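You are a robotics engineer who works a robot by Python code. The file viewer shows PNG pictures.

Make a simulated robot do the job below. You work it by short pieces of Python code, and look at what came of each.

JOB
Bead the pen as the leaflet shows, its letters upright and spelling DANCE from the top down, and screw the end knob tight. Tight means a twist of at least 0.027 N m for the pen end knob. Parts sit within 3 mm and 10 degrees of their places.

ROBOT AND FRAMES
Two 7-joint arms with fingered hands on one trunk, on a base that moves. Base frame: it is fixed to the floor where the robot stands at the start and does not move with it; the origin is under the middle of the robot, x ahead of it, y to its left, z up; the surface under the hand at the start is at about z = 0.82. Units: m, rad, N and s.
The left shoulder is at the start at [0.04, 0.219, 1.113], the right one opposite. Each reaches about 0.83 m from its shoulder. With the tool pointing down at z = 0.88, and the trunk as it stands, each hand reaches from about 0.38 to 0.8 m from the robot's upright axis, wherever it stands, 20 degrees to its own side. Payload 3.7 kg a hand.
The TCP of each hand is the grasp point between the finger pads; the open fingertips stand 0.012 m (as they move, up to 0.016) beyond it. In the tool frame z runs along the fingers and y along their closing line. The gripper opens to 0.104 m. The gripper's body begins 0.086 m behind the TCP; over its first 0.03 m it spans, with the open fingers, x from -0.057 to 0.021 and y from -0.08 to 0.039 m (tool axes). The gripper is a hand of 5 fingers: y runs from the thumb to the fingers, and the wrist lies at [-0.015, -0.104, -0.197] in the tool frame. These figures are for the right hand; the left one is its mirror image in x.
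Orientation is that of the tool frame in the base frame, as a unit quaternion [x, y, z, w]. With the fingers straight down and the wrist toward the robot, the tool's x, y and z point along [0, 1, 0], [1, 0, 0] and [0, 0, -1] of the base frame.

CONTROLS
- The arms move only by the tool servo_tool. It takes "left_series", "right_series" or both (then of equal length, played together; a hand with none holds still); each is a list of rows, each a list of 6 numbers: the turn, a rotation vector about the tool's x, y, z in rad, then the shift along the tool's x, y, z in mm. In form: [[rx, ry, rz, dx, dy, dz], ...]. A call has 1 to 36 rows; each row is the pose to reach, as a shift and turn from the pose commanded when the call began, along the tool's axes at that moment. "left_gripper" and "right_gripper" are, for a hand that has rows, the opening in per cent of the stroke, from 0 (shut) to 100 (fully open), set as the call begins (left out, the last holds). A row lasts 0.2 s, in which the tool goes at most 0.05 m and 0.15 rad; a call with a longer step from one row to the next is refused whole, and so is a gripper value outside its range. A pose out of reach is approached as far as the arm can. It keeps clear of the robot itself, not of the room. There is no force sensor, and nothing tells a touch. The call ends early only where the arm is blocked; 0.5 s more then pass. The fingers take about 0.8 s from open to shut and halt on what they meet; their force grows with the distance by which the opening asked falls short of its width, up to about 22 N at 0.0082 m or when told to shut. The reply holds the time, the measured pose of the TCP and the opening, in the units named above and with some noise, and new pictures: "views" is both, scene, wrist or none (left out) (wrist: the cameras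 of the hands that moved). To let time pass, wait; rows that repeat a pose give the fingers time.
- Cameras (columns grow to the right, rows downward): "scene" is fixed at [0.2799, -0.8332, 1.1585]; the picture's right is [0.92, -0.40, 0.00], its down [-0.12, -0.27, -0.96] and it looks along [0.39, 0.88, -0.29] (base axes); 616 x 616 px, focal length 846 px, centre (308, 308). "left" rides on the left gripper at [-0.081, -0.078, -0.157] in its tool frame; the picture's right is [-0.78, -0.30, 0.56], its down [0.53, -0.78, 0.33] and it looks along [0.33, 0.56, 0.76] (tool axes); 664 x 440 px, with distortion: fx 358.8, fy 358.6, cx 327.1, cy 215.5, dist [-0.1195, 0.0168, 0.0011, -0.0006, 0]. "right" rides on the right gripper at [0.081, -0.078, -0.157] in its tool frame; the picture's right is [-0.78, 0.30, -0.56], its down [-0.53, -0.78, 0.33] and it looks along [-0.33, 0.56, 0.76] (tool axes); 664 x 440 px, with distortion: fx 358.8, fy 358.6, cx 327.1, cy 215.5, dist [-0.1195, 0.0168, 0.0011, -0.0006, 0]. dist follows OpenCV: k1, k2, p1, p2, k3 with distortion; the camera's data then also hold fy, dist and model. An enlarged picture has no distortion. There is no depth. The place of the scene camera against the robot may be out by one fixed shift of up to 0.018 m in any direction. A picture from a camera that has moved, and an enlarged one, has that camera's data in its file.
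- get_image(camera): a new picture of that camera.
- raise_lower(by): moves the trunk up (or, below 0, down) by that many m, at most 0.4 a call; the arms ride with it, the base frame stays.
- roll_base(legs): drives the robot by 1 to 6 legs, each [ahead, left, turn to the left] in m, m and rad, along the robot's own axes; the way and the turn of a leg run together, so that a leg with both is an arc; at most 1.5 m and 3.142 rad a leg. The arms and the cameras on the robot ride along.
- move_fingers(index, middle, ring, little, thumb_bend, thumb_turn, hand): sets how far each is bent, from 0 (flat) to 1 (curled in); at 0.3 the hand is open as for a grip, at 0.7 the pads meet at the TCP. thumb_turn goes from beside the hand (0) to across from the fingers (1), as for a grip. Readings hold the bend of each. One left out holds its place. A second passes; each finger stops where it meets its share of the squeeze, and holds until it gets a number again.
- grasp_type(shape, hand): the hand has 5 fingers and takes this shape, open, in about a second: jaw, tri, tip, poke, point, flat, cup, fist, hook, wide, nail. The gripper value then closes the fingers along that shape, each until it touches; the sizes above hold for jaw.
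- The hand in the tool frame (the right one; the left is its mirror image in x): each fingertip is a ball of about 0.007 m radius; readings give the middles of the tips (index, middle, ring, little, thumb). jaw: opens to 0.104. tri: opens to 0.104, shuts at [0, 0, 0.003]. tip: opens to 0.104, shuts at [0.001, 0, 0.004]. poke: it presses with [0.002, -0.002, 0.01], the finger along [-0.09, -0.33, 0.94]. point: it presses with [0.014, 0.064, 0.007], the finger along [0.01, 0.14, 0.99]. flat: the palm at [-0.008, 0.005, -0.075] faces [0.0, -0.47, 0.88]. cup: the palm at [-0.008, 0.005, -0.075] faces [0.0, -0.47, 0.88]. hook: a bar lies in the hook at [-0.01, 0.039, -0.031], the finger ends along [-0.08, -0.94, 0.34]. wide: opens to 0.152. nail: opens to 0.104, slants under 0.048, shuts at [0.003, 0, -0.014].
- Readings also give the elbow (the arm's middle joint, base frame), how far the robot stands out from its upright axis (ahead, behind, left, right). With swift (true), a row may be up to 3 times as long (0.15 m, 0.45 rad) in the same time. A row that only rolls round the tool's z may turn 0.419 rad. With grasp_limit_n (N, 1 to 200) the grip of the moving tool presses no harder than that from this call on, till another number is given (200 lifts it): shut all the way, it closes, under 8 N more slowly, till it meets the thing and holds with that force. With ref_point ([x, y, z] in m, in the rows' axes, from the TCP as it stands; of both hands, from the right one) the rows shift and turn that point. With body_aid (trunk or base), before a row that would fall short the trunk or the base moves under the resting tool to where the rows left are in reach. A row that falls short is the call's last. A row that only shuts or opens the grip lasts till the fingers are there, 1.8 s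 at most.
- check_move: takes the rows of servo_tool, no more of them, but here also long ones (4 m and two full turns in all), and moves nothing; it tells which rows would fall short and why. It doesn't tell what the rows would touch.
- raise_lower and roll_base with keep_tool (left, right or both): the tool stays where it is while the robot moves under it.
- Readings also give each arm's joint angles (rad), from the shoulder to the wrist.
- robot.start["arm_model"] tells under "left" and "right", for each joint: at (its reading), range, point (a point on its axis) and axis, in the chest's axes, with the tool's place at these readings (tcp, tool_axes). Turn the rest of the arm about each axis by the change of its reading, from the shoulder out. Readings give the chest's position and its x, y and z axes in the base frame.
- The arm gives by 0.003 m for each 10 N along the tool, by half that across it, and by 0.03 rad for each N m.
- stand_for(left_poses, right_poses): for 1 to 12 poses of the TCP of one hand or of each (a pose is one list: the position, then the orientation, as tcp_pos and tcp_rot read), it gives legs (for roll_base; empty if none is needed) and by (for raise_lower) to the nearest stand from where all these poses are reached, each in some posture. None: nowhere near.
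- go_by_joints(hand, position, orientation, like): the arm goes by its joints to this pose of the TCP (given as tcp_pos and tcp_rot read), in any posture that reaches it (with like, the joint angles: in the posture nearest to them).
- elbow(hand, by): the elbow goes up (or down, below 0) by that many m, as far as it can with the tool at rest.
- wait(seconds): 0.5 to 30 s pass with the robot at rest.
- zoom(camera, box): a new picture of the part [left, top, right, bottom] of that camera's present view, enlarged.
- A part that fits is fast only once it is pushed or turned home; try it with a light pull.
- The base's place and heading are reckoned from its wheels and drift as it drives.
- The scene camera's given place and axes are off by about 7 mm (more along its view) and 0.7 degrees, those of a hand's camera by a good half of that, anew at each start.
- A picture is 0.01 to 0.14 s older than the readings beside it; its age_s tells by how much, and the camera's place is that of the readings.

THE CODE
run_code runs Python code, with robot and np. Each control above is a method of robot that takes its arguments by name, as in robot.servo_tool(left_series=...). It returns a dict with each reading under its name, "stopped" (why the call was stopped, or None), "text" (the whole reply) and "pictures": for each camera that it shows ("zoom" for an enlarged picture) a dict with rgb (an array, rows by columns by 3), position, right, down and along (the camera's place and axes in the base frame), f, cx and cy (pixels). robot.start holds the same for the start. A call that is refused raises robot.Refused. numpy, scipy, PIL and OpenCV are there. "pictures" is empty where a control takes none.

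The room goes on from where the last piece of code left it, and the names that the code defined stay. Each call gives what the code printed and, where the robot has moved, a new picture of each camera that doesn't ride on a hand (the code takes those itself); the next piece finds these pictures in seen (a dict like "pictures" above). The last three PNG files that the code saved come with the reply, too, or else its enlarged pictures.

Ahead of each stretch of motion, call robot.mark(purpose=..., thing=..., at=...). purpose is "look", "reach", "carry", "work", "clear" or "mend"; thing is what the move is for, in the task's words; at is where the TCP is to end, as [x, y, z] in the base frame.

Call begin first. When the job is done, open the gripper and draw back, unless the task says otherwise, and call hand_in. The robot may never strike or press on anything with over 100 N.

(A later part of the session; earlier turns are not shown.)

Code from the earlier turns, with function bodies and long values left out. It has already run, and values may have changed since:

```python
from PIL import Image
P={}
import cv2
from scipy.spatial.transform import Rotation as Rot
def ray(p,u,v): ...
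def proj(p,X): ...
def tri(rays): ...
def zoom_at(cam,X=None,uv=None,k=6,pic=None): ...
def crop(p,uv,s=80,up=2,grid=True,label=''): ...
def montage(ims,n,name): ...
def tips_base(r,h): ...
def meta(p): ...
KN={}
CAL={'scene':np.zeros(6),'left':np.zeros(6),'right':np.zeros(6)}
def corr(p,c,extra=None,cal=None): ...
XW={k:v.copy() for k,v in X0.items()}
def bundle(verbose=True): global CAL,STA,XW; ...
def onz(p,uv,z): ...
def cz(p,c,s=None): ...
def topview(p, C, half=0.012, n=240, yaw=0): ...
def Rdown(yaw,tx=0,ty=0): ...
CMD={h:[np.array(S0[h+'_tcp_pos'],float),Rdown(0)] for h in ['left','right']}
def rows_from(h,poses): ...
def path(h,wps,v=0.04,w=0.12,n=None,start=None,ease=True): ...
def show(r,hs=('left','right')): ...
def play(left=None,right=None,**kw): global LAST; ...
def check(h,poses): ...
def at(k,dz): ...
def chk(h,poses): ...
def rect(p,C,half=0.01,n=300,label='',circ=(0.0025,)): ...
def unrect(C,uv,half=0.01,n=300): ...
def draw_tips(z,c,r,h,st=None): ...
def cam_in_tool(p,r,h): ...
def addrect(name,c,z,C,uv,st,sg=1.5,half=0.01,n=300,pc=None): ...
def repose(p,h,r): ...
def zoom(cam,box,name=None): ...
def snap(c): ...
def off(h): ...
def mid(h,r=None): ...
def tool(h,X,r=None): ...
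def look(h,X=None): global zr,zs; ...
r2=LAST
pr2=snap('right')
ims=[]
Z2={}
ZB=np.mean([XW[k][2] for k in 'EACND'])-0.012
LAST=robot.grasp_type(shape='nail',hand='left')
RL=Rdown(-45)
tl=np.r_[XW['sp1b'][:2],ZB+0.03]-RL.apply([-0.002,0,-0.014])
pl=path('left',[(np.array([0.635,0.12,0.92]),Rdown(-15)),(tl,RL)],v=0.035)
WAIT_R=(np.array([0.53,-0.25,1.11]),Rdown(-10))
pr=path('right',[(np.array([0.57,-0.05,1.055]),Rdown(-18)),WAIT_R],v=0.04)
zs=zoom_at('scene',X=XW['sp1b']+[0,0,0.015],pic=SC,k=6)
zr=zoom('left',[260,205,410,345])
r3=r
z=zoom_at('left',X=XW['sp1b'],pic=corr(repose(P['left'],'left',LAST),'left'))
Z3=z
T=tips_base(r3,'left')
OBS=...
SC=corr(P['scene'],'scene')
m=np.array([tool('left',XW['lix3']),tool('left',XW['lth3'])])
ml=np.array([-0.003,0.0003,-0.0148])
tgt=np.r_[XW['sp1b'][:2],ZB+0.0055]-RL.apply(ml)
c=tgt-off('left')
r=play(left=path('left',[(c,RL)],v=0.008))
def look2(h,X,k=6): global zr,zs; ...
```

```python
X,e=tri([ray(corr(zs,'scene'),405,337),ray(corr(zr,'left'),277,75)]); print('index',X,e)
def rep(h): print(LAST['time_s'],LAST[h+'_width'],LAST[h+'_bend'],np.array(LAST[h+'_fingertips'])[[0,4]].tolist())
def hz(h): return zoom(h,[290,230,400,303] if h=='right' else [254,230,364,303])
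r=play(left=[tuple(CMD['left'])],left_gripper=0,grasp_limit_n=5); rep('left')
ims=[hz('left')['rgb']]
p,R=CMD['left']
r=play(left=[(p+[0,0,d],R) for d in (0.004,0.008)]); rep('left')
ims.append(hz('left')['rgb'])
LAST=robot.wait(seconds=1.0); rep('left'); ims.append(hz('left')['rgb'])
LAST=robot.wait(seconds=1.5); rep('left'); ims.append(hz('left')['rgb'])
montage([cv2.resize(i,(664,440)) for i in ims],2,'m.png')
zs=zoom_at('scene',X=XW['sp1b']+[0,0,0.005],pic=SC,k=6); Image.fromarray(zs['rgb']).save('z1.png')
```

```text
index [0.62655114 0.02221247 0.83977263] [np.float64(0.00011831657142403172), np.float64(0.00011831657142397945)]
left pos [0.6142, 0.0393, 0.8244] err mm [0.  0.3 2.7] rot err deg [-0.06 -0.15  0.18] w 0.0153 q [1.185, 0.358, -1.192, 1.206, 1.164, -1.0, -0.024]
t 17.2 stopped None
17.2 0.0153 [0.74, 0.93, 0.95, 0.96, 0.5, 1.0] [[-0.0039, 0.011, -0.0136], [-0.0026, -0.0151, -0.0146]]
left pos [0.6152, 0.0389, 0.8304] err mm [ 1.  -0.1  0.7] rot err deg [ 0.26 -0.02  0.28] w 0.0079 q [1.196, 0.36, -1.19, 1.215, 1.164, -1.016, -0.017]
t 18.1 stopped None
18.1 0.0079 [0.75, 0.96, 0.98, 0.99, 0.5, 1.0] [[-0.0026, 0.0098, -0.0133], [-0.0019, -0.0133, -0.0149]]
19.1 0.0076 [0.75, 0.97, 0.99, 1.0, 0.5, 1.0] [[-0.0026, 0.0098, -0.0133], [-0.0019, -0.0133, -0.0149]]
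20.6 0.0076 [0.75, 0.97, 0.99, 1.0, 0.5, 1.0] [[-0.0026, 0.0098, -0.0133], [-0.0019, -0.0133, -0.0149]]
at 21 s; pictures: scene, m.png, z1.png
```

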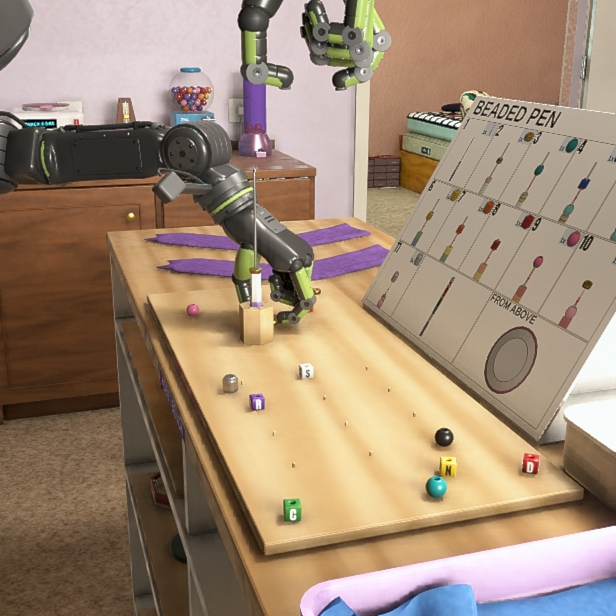

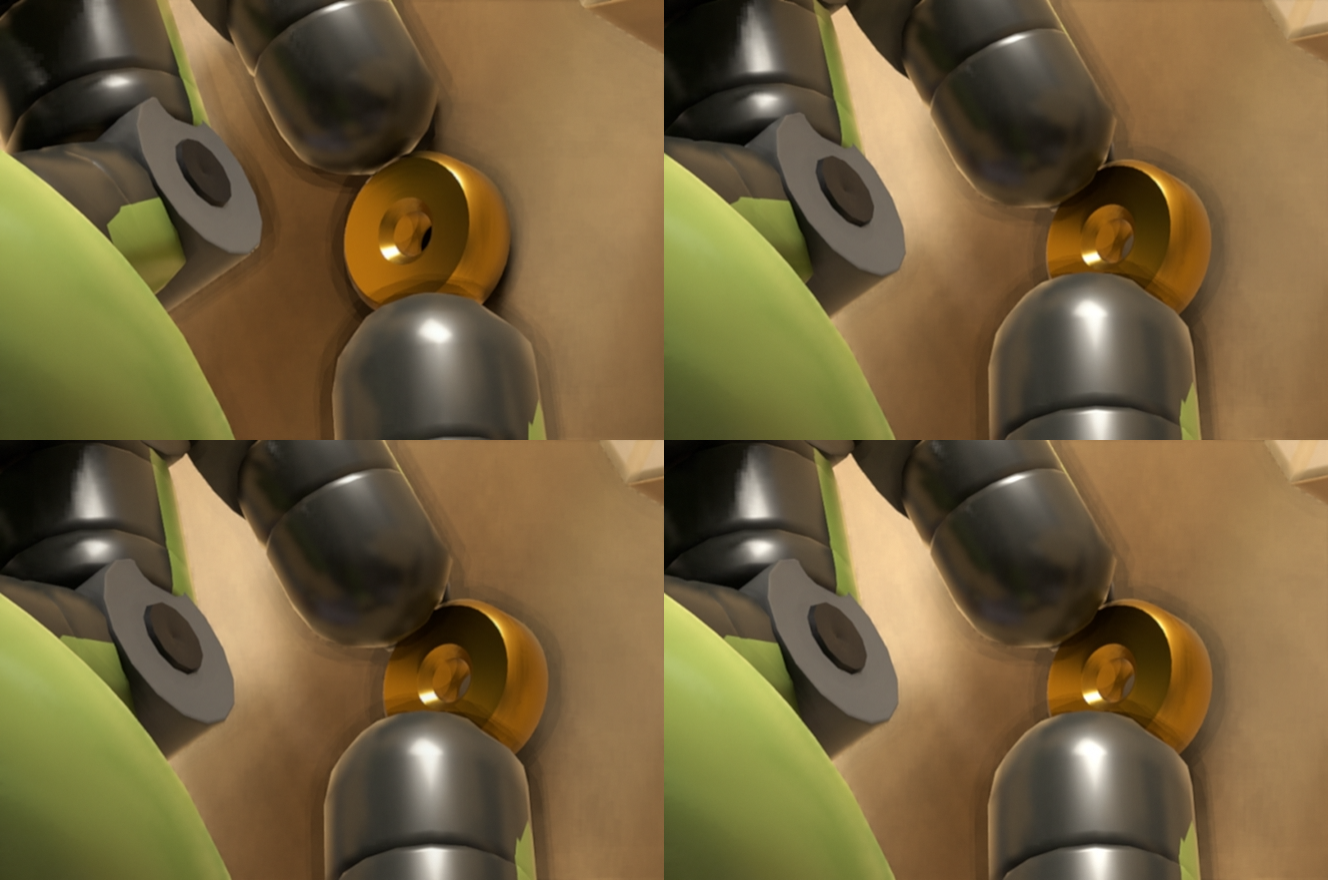

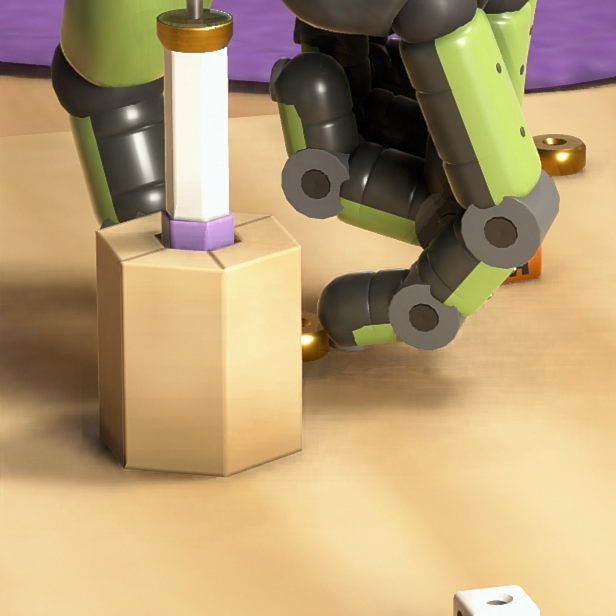

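```python
def on_toolz(h,z,uv,tz):
    o,d=ray(corr(z,h),*uv); R=Rot.from_quat(LAST[h+'_tcp_rot']).inv()
    o=R.apply(o-LAST[h+'_tcp_pos']); d=R.apply(d); return o+d*(tz-o[2])/d[2]
z=hz('left'); print(z['rgb'].shape)
bt=on_toolz('left',z,(444,234),-0.0092); print(bt)
robot.mark(purpose='carry',thing='first gold spacer bead',at=[0.578,0.003,1.03])
tgt=XW['tip']+[0,0,0.006+0.011]-RL.apply(bt)
p=CMD['left'][0]; c=tgt-[0.0005,0,0.0005]
ps=path('left',[(np.r_[p[:2],0.98],RL),(np.r_[0.55*p[:2]+0.45*c[:2],c[2]+0.008],RL),(c,RL)],v=0.024)
print(np.array([p for p,_ in ps]).round(3))
r=play(left=ps); rep('left')
look('left')
print('tip pred',proj(corr(zs,'scene'),XW['tip']),proj(corr(zr,'left'),XW['tip']))
```

```text
(441, 664, 3)
[-0.00544418 -0.00029254 -0.0092    ]
[[0.614 0.039 0.841]
 [0.614 0.039 0.857]
 [0.614 0.039 0.875]
 [0.614 0.039 0.896]
 [0.614 0.039 0.919]
 [0.614 0.039 0.943]
 [0.614 0.039 0.966]
 [0.614 0.038 0.991]
 [0.609 0.033 1.018]
 [0.602 0.027 1.036]
 [0.595 0.02  1.038]
 [0.587 0.012 1.035]
 [0.58  0.005 1.03 ]]
left pos [0.5802, 0.004, 1.0305] err mm [ 0.4 -1.1  0.8] rot err deg [ 0.26 -0.02  0.28] w 0.0076 q [1.541, 0.318, -1.117, 1.335, 1.306, -1.36, 0.183]
t 23.5 stopped None
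23.5 0.0076 [0.75, 0.97, 0.99, 1.0, 0.5, 1.0] [[-0.0026, 0.0098, -0.0133], [-0.0019, -0.0133, -0.0149]]
tip pred [307.15640771 324.28345405] [345.88862575 220.86776126]
at 24 s; pictures: scene, z1.png, z2.png
```

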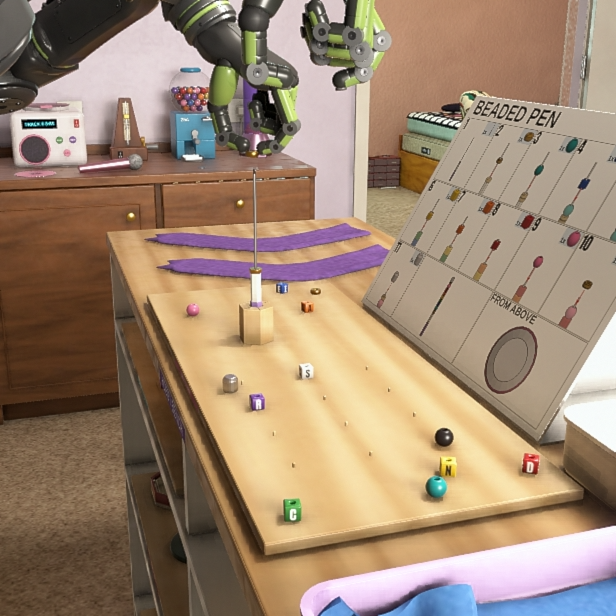

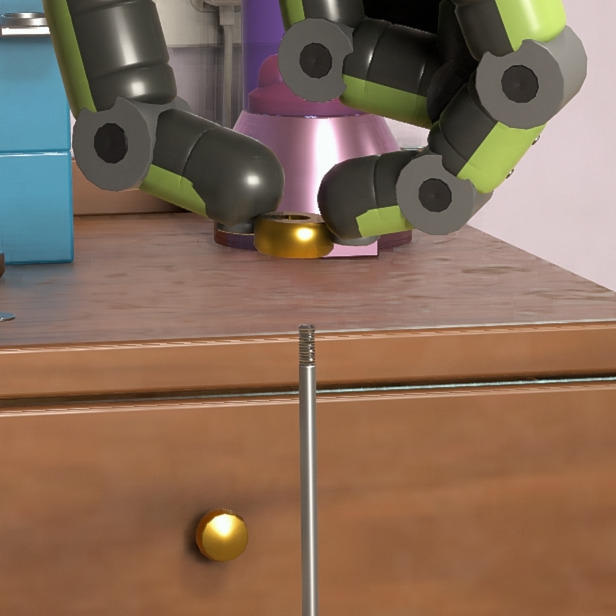

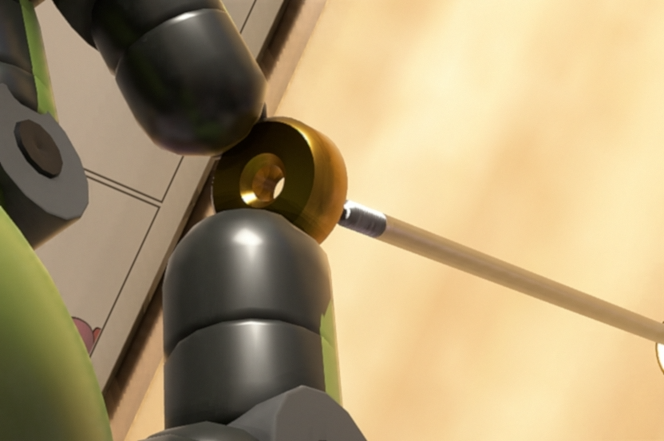

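```python
def rod_from(h,zs,zr,tip_s,r1,r2):
    a=corr(zs,'scene'); b=corr(zr,h)
    o,d1=ray(b,*r1); _,d2=ray(b,*r2); n=np.cross(d1,d2); n/=np.linalg.norm(n)
    os,ds=ray(a,*tip_s); return os+ds*((o-os)@n)/(ds@n)
def circ3(C,r,n=np.array([0,0,1.])):
    u=np.cross(n,[1,0,0]);u/=np.linalg.norm(u);v=np.cross(n,u)
    t=np.linspace(0,2*np.pi,40)[:,None]; return C+r*(np.cos(t)*u+np.sin(t)*v)
def overlay(items,h,center,name='m.png',s=110,up=3,views=None):
    ims=[]
    for z,c in views or [(zs,'scene'),(zr,h)]:
        q=corr(z,c); uv0=np.round(proj(q,center)).astype(int)
        im=crop(z,uv0,s=s,up=up,label=c).copy()
        for pts,col in items:
            px=np.array([(proj(q,X)-(uv0-s)+0.5)*up-0.5 for X in pts])
            for i in range(0,len(px)-1,2 if len(px)>8 else 1):
                cv2.line(im,tuple((px[i]*16).astype(int)),tuple((px[i+1]*16).astype(int)),col,1,cv2.LINE_AA,4)
        ims.append(im)
    montage(ims,len(ims),name)
def rod_items(T,L=0.03):
    it=[(circ3(T,0.0015),(0,255,0)),(circ3(T-[0,0,0.0075],0.0015),(0,255,0))]
    it.append((np.array([T-[0,0,d] for d in np.linspace(0,L,20)]),(255,0,0)))
    return it
B,e=tri([ray(corr(zs,'scene'),293.5,217),ray(corr(zr,'left'),262,180)])
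T=rod_from('left',zs,zr,(307,324.5),(385,226),(658,331))
print(B,e,T,(T-B)*1000,tool('left',B))
overlay(rod_items(T)+[(circ3(B,0.0027),(0,255,255)),(circ3(B,0.00625),(0,255,255)),(circ3(B-[0,0,.006],0.00625),(255,0,255))],'left',(B+T)/2)
```

```text
[5.74066348e-01 5.83648187e-04 1.04156769e+00] [np.float64(0.0005148361425082228), np.float64(0.0005148361425084239)] [5.75814253e-01 4.20188383e-04 1.02252609e+00] [  1.7479057   -0.1634598  -19.04159063] [-0.00670577 -0.00198721 -0.01108469]
at 24 s; pictures: m.png
```

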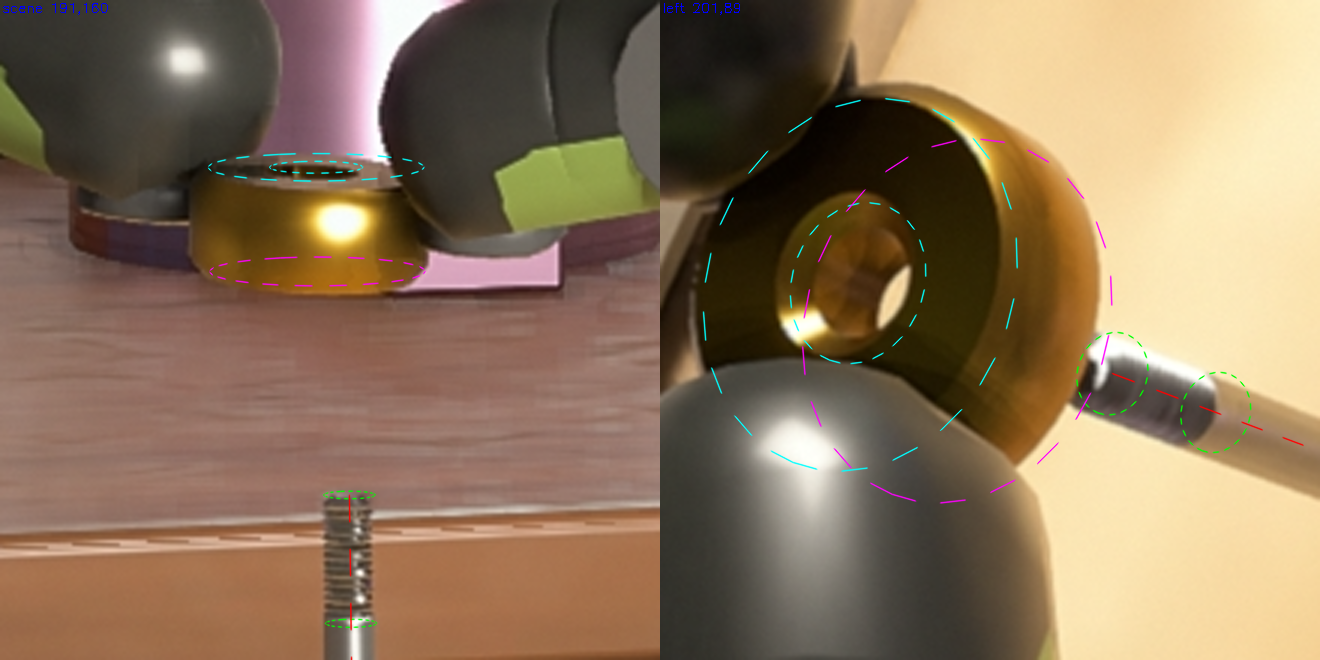

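```python
def lat(h,zs,zr,us,uh):
    o,d=ray(corr(zr,h),*uh); n=np.cross(d,[0,0,1.]); n/=np.linalg.norm(n)
    os,ds=ray(corr(zs,'scene'),*us); return os+ds*((o-os)@n)/(ds@n)
def full(h,zs,zr,us,uh): return tri([ray(corr(zs,'scene'),*us),ray(corr(zr,h),*uh)])
B=lat('left',zs,zr,(294,217.5),(262.3,179.3))
T1=lat('left',zs,zr,(306.7,324.5),(385,226)); T2=lat('left',zs,zr,(306.7,324.5),(658,331))
print(B,T1,T2,(T1-B)*1000)
TH=full('left',zs,zr,(307,366.5),(372.5,221.5)); Bf=full('left',zs,zr,(294,217.5),(262.3,179.3)); print(TH,Bf,(TH[0]-Bf[0])*1000)
```

```text
[5.73646704e-01 4.06456304e-04 1.04121874e+00] [5.75770440e-01 4.53082071e-04 1.02252390e+00] [5.75901708e-01 8.08402771e-04 1.02246790e+00] [  2.12373628   0.04662577 -18.69484036]
(array([5.76476056e-01, 6.26581625e-04, 1.01550128e+00]), [np.float64(0.0007550336464176511), np.float64(0.0007550336464176724)]) (array([5.74125945e-01, 5.07148015e-04, 1.04148539e+00]), [np.float64(0.0005106444631926551), np.float64(0.0005106444631927666)]) [  2.35011161   0.11943361 -25.98411155]
at 24 s; pictures: none, as the robot has not moved
```

```python
p,R=CMD['left']
d=np.array([0.00215,0.00005,-0.010])
b4=np.array(LAST['left_tcp_pos'])
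r=play(left=[(p+d*[0.7,0.7,0.5],R),(p+d,R)]); print((np.array(r['left_tcp_pos'])-b4)*1000)
look('left')
def big(h,X,s=110,up=3):
    overlay([],h,X,s=s,up=up)
big('left',XW['tip']+[0,0,0.002])
```

```text
left pos [0.5828, 0.0041, 1.0197] err mm [ 0.9 -1.  -0. ] rot err deg [ 0.26 -0.02  0.28] w 0.0076 q [1.522, 0.319, -1.121, 1.333, 1.295, -1.344, 0.176]
t 24.3 stopped None
[  2.6   0.1 -10.8]
at 24 s; pictures: scene, z1.png, z2.png, m.png
```

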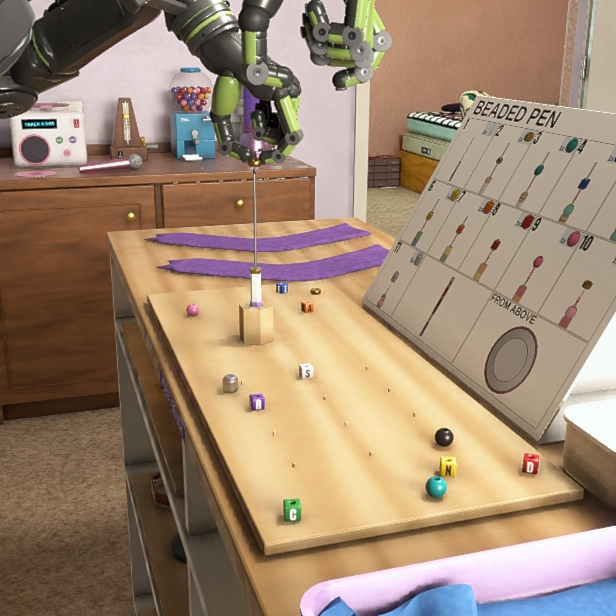

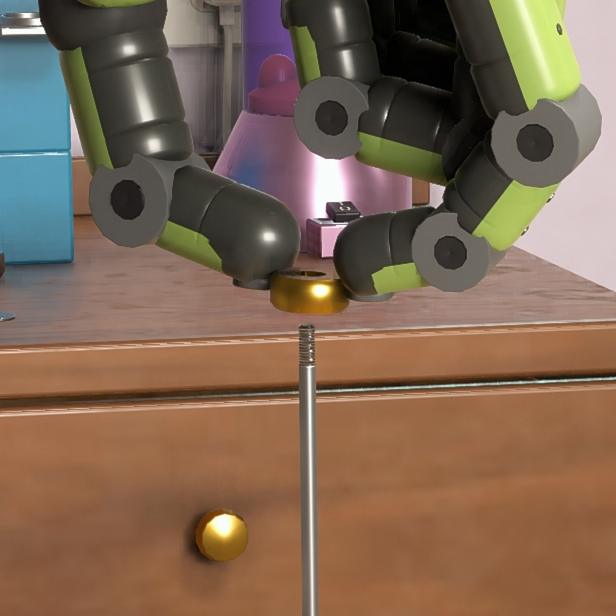

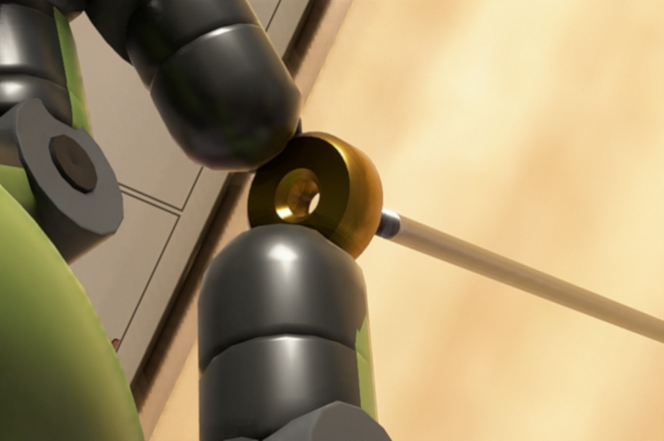

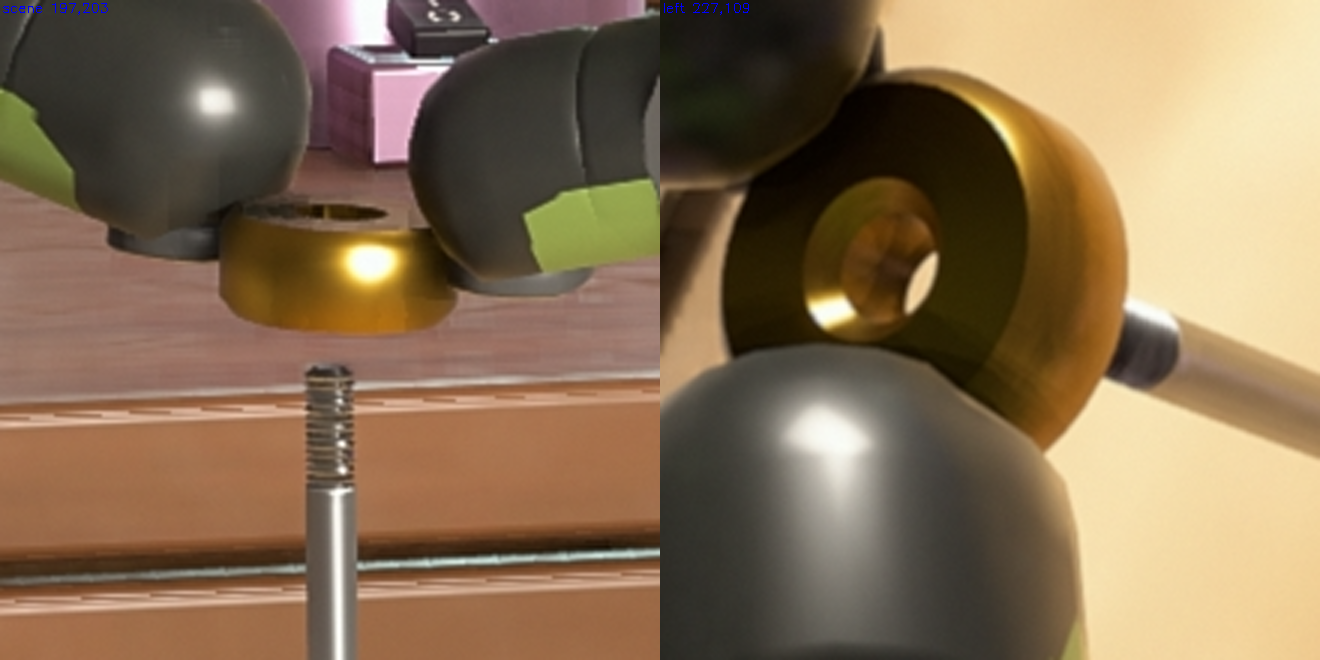

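```python
def frombig(h,X,us,uh,s=110,up=3):
    a=np.round(proj(corr(zs,'scene'),X))-s; b=np.round(proj(corr(zr,h),X))-s
    return a+(np.array(us)+0.5)/up-0.5, b+(np.array([uh[0]-2*s*up,uh[1]])+0.5)/up-0.5
def offset(h,X,bs,bh,ts,th,**k):
    B=lat(h,zs,zr,*frombig(h,X,bs,bh,**k)); T=lat(h,zs,zr,*frombig(h,X,ts,th,**k))
    print('bead',B.round(4),'rod',T.round(4),'move mm',((T-B)*1000).round(2)); return T-B
d=offset('left',XW['tip']+[0,0,0.002],(338,213),(873,258),(329.5,365),(1180,359))
robot.mark(purpose='work',thing='first gold spacer bead onto the rod',at=[0.5824,0.004,1.005])
p,R=CMD['left']; dxy=np.r_[d[:2],0]
print(dxy)
r=play(left=[(p+dxy+[0,0,-dz],R) for dz in (0.001,0.003,0.006,0.009,0.012)]); rep('left')
look('left')
```

```text
bead [5.7640e-01 5.0000e-04 1.0313e+00] rod [0.5756 0.     1.0226] move mm [-0.82 -0.46 -8.73]
[-0.00081558 -0.00046475  0.        ]
left pos [0.5803, 0.0046, 1.009] err mm [-0.8 -0.   1.3] rot err deg [0.11 0.04 0.28] w 0.0076 q [1.497, 0.328, -1.127, 1.354, 1.281, -1.328, 0.185]
t 25.5 stopped None
25.5 0.0076 [0.75, 0.97, 0.99, 1.0, 0.5, 1.0] [[-0.0026, 0.0098, -0.0133], [-0.0019, -0.0133, -0.0149]]
at 26 s; pictures: scene, z1.png, z2.png
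```

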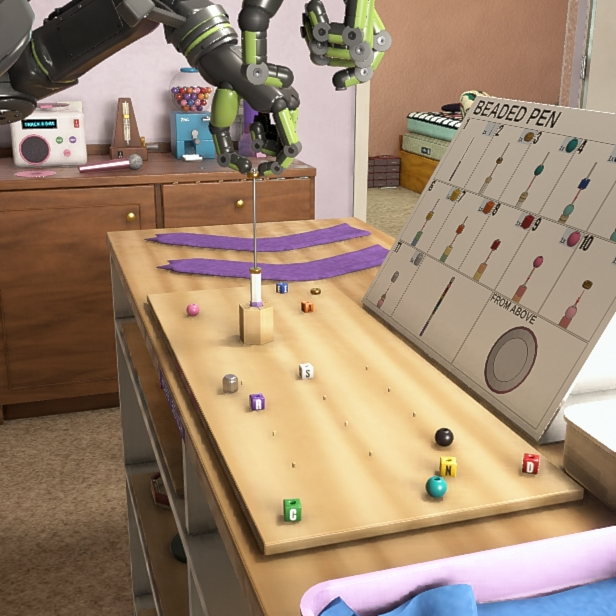

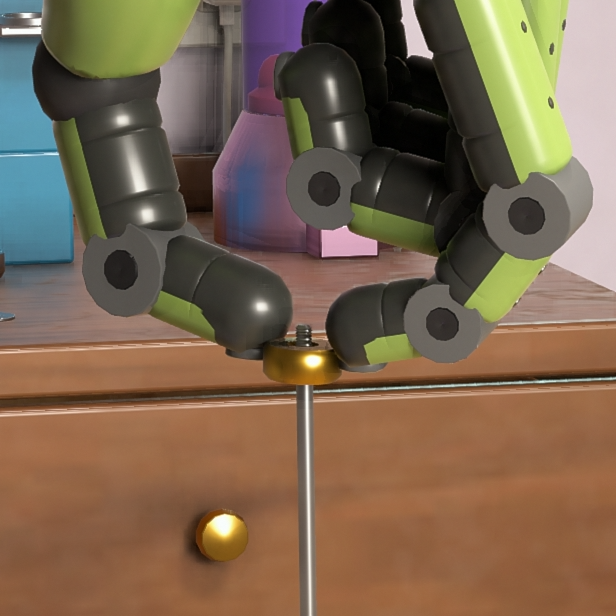

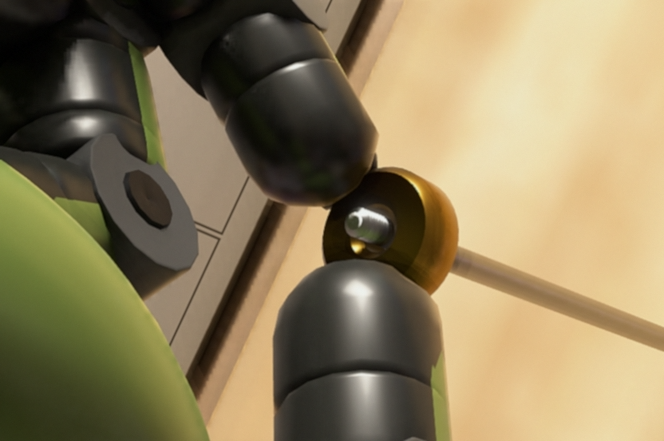

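```python
p,R=CMD['left']
r=play(left=path('left',[(p+[0.0007,0,-0.038],R)],v=0.012)); rep('left')
zs=zoom_at('scene',X=XW['tip']-[0,0,0.02],pic=SC,k=5); Image.fromarray(zs['rgb']).save('z1.png')
robot.mark(purpose='clear',thing='first gold spacer bead',at=list(CMD['left'][0]))
r=play(left=[tuple(CMD['left'])],left_gripper=24); rep('left')
zs=zoom_at('scene',X=XW['tip']-[0,0,0.06],pic=SC,k=4); Image.fromarray(zs['rgb']).save('z2.png')
```

```text
left pos [0.5818, 0.0057, 0.9712] err mm [-0.   1.1  1.5] rot err deg [0.11 0.04 0.28] w 0.0076 q [1.443, 0.351, -1.171, 1.382, 1.253, -1.26, 0.194]
t 26.6 stopped None
26.6 0.0076 [0.75, 0.97, 0.99, 1.0, 0.5, 1.0] [[-0.0026, 0.0098, -0.0133], [-0.0019, -0.0133, -0.0149]]
left pos [0.5827, 0.0063, 0.9709] err mm [0.9 1.7 1.2] rot err deg [ 0.26 -0.02  0.28] w 0.0247 q [1.445, 0.351, -1.169, 1.382, 1.253, -1.26, 0.192]
t 27.9 stopped None
27.9 0.0247 [0.71, 0.93, 0.96, 0.96, 0.5, 1.0] [[-0.0027, 0.0203, -0.014], [-0.0017, -0.0202, -0.015]]
at 28 s; pictures: scene, z1.png, z2.png
```

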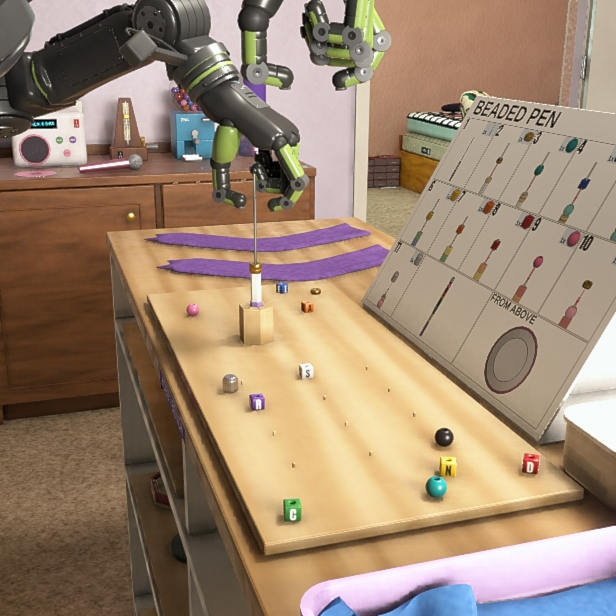

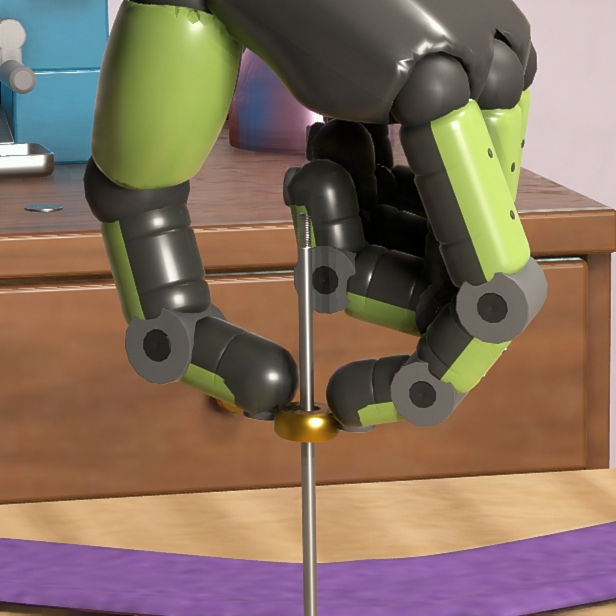

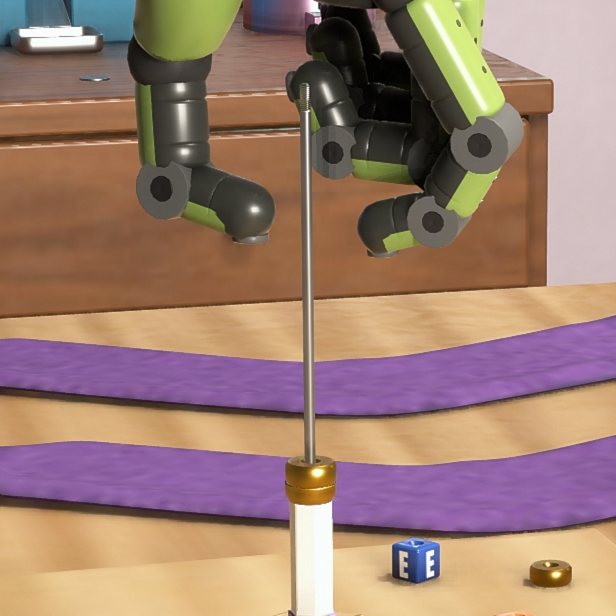

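```python
robot.mark(purpose='reach',thing='teal round bead',at=[0.579,-0.368,0.87])
LAST=robot.grasp_type(shape='tip',hand='right')
def RT(h,yaw,t=8): return Rdown(yaw,0,t if h=='right' else -t)
WAIT_L=(np.array([0.65,0.25,0.975]),RT('left',28))
p,R=CMD['left']
pl=path('left',[(p+[0.03,0.035,0],R),WAIT_L],v=0.04)
Rg=RT('right',-20)
MR=np.array([0.0005,-0.001,0.0033])
tg=np.r_[XW['teal'][:2],ZB+0.04]-Rg.apply(MR)
pr=path('right',[(tg,Rg)],v=0.04,n=len(pl))
chk('right',pr); print(len(pl),len(pr))
r=play(left=pl,right=pr,right_gripper=26); rep('right')
def hover(h,k,circ=(0.0027,)):
    global zs,zr,zb
    M=tips_base(LAST,h)[[0,4]].mean(0)
    zs=zoom_at('scene',X=(M+XW[k])/2,pic=SC,k=5); Image.fromarray(draw_tips(zs,'scene',LAST,h)).save('z1.png')
    zr=zoom(h,[260,205,410,345] if h=='right' else [244,205,394,345]); Image.fromarray(draw_tips(zr,h,LAST,h)).save('z2.png')
    zb=zoom_at(h,X=XW[k],pic=corr(repose(P[h],h,LAST),h))
    Image.fromarray(rect(corr(zb,h),XW[k],circ=circ,label=k)).save('m.png')
hover('right','teal')
```

```text
right every row is in reach
17 17
left pos [0.6491, 0.2502, 0.9763] err mm [-0.9  0.2  1.3] rot err deg [0.09 0.19 0.22] w 0.0246 q [1.445, 0.651, -1.157, 1.367, 0.864, -1.484, 1.143]
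right pos [0.5776, -0.3692, 0.8758] err mm [-2.4 -0.   0.6] rot err deg [-0.08  0.09  0.16] w 0.0247 q [1.321, 1.105, -1.356, 1.607, -2.124, 1.058, -2.14]
t 33.0 stopped None
33.0 0.0247 [0.59, 0.93, 0.95, 0.96, 0.6, 1.0] [[0.0005, 0.0201, 0.0049], [0.0001, -0.0213, 0.0029]]
right 0 [446.5 231.6] 47.8
right 4 [167.9 228.9] 48.2
right 0 [323.5 139.9] 38.5
right 4 [257.9 353.5] 43.8
at 33 s; pictures: scene, z1.png, z2.png, m.png
```

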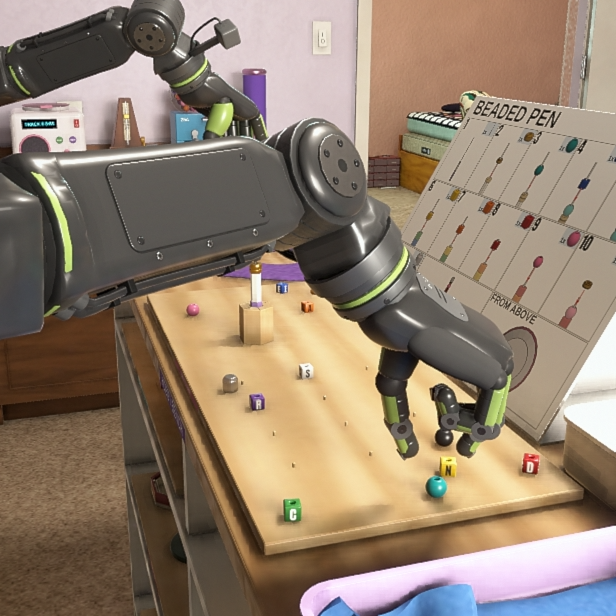

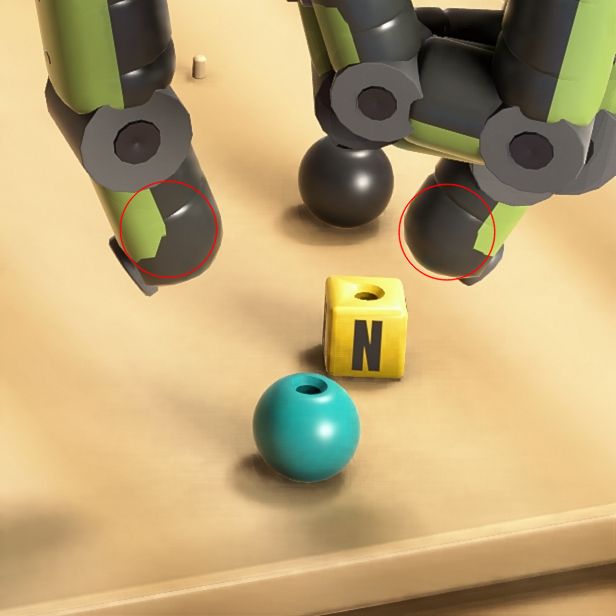

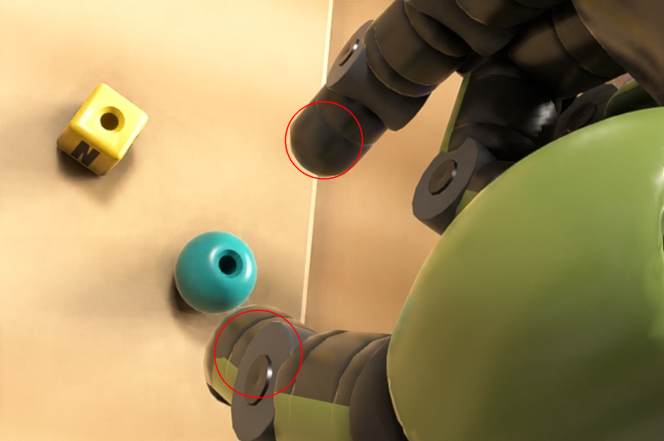

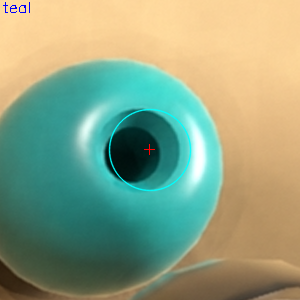

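```python
def descend(h,C,R,height,M,v=0.012):
    tgt=np.r_[C[:2],ZB+height]-R.apply(M)
    c=tgt-off(h)*[0.8,0.8,1]
    r=play(**{h:path(h,[(c,R)],v=v)})
    print('miss mm',((np.array(r[h+'_tcp_pos'])-tgt)*1000).round(1),'tips z over board',((tips_base(r,h)[[0,4],2]-ZB)*1000).round(1))
    return tgt
C=unrect(XW['teal'],(143,151)); print(C)
MR=np.array([0.0005,-0.0005,0.0038])
robot.mark(purpose='reach',thing='teal round bead',at=[0.579,-0.367,0.845])
tg=descend('right',C,Rg,0.0093,MR)
look2('right',XW['teal'])
```

```text
[ 0.57927679 -0.36749014  0.84604791]
right pos [0.5802, -0.3688, 0.8458] err mm [-1.1 -0.2  1.4] rot err deg [-0.15  0.18  0.26] w 0.0247 q [1.265, 1.087, -1.375, 1.583, -2.169, 0.995, -2.112]
t 34.0 stopped None
miss mm [ 0.8 -0.2  0.8] tips z over board [ 9. 11.]
at 34 s; pictures: scene, z1.png, z2.png
```

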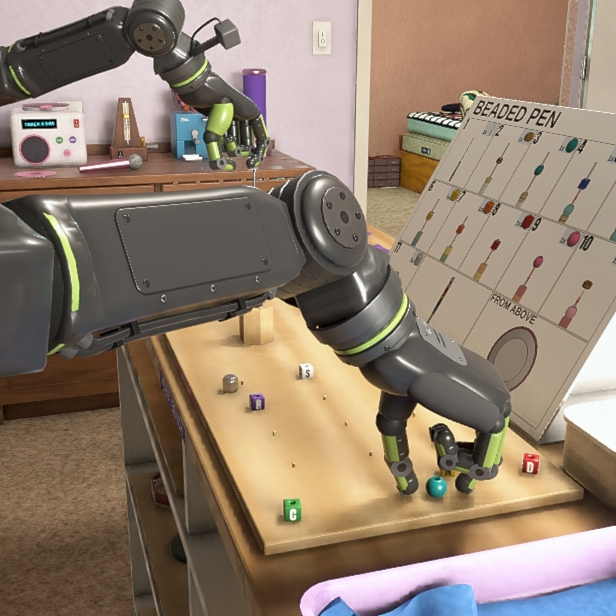

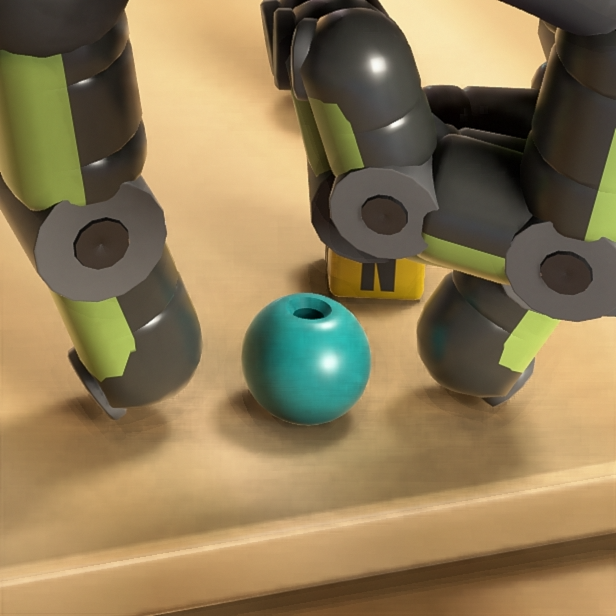

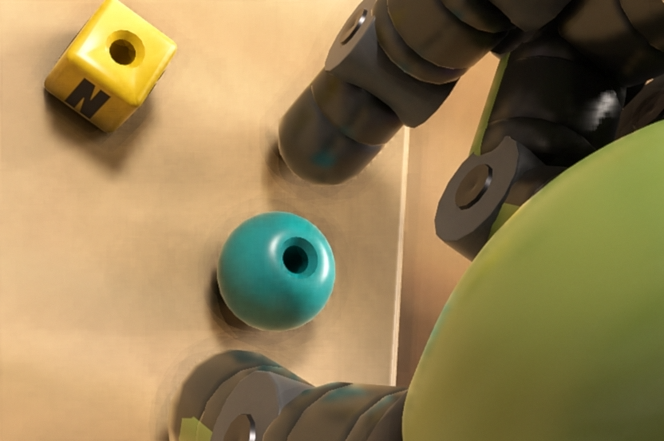

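```python
p,R=CMD['right']
r=play(right=[(p+[0,0,-0.001],R)]*4,right_gripper=0,grasp_limit_n=5); rep('right')
look2('right',XW['teal'])
```

```text
right pos [0.5805, -0.3684, 0.8442] err mm [-0.8  0.2  0.8] rot err deg [-0.15  0.18  0.26] w 0.0093 q [1.265, 1.086, -1.375, 1.581, -2.171, 0.995, -2.11]
t 35.2 stopped None
35.2 0.0093 [0.66, 0.95, 0.97, 0.99, 0.65, 1.0] [[0.0014, 0.0114, 0.0047], [0.0006, -0.0144, 0.0029]]
at 35 s; pictures: scene, z1.png, z2.png
```

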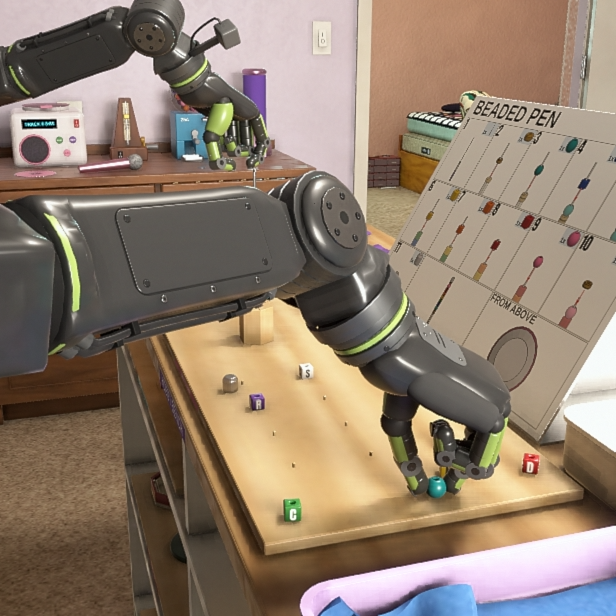

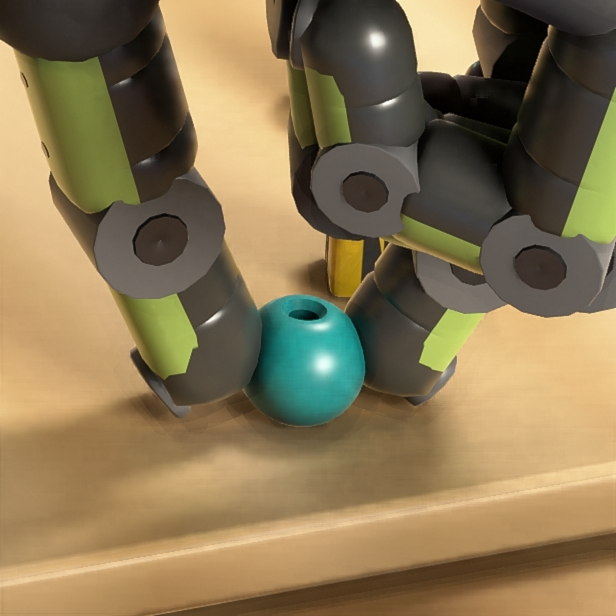

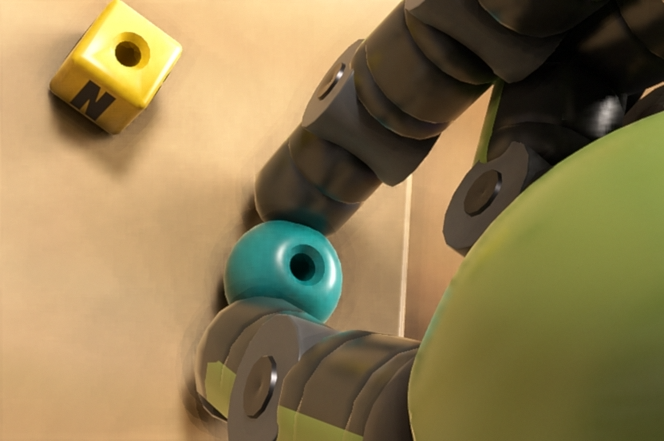

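```python
robot.mark(purpose='carry',thing='teal round bead',at=[0.577,0.0,1.04])
ims=[hz('right')['rgb']]
p,R=CMD['right']
r=play(right=[(p+[0,0,d],R) for d in (0.003,0.008)]); rep('right')
ims.append(hz('right')['rgb'])
LAST=robot.wait(seconds=1.0); rep('right'); ims.append(hz('right')['rgb'])
zs=zoom_at('scene',X=XW['teal'],pic=SC,k=6); ims.append(zs['rgb'][88:528])
montage([cv2.resize(i,(664,440)) if i.shape[1]!=616 else cv2.copyMakeBorder(i,0,0,0,48,0) for i in ims],2,'m.png')
```

```text
right pos [0.5793, -0.3685, 0.8522] err mm [-2.   0.1  0.8] rot err deg [-0.08  0.09  0.16] w 0.009 q [1.276, 1.089, -1.368, 1.587, -2.159, 1.011, -2.119]
t 36.0 stopped None
36.0 0.009 [0.66, 0.99, 1.0, 1.0, 0.65, 1.0] [[0.0014, 0.0114, 0.0047], [0.0006, -0.0144, 0.0029]]
37.0 0.009 [0.66, 1.0, 1.0, 1.0, 0.65, 1.0] [[0.0014, 0.0114, 0.0047], [0.0006, -0.0144, 0.0029]]
at 37 s; pictures: scene, m.png
```

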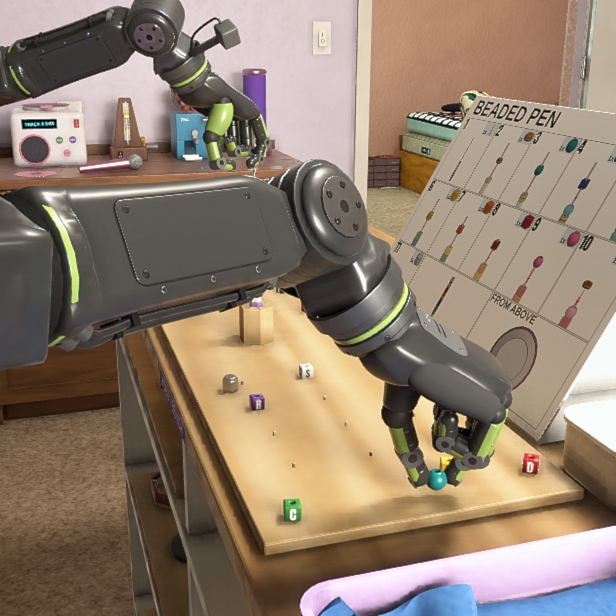

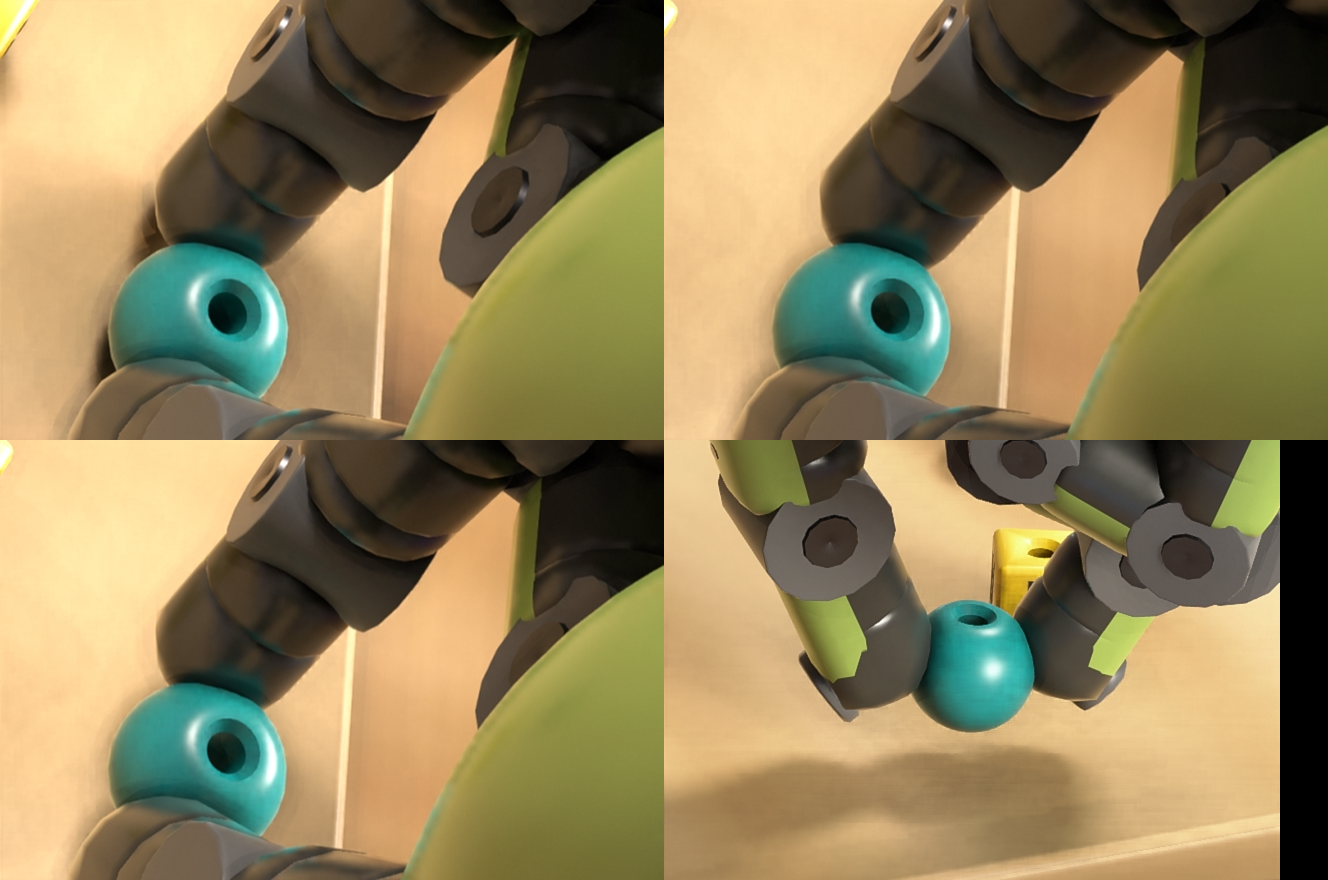

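```python
z=hz('right')
Xh,e=tri([ray(corr(zs,'scene'),312,265),ray(corr(z,'right'),233,310)]); bt=tool('right',Xh); print(Xh,e,bt)
TIP=np.array([0.5760,0.0010,1.0224])
def carry(h,bt,height,R,via,gap=0.009,v=0.036):
    tgt=TIP+[0,0,height+gap]-R.apply(bt)
    c=tgt-np.array([0,0,0.0005])
    p,R0=CMD[h]
    u=np.r_[p[:2]-c[:2],0]; L=np.linalg.norm(u); u/=L
    w=list(via)+[(c+u*min(0.05,0.45*L)+[0,0,0.012],R),(c,R)]
    ps=path(h,w,v=v)
    return ps,tgt
ps,tg=carry('right',bt,0.0141,Rg,[(np.array([0.579,-0.33,0.905]),Rg)])
print(np.array([p for p,_ in ps]).round(3)); chk('right',ps)
r=play(right=ps); rep('right')
look('right'); Xc=TIP+[0,0,0.008]; big('right',Xc)
```

```text
[ 0.57849113 -0.36907132  0.85269618] [np.float64(9.770460989133586e-05), np.float64(9.770460989129727e-05)] [-0.00054227 -0.00072976 -0.00087819]
[[ 5.810e-01 -3.590e-01  8.660e-01]
 [ 5.800e-01 -3.470e-01  8.850e-01]
 [ 5.790e-01 -3.310e-01  9.040e-01]
 [ 5.790e-01 -3.100e-01  9.240e-01]
 [ 5.790e-01 -2.840e-01  9.450e-01]
 [ 5.780e-01 -2.540e-01  9.690e-01]
 [ 5.780e-01 -2.220e-01  9.920e-01]
 [ 5.780e-01 -1.870e-01  1.013e+00]
 [ 5.780e-01 -1.520e-01  1.031e+00]
 [ 5.780e-01 -1.180e-01  1.044e+00]
 [ 5.780e-01 -8.700e-02  1.052e+00]
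 [ 5.780e-01 -5.900e-02  1.056e+00]
 [ 5.770e-01 -3.500e-02  1.055e+00]
 [ 5.770e-01 -1.500e-02  1.050e+00]
 [ 5.770e-01  1.000e-03  1.044e+00]]
right every row is in reach
right pos [0.5768, 0.001, 1.0458] err mm [-0.1 -0.4  1.6] rot err deg [-0.05  0.25  0.26] w 0.0091 q [1.724, 0.204, -1.36, 1.41, -2.108, 1.676, -1.635]
t 41.1 stopped None
41.1 0.0091 [0.66, 1.0, 1.0, 1.0, 0.65, 1.0] [[0.0014, 0.0114, 0.0047], [0.0012, -0.014, 0.004]]
at 41 s; pictures: scene, z1.png, z2.png, m.png
```

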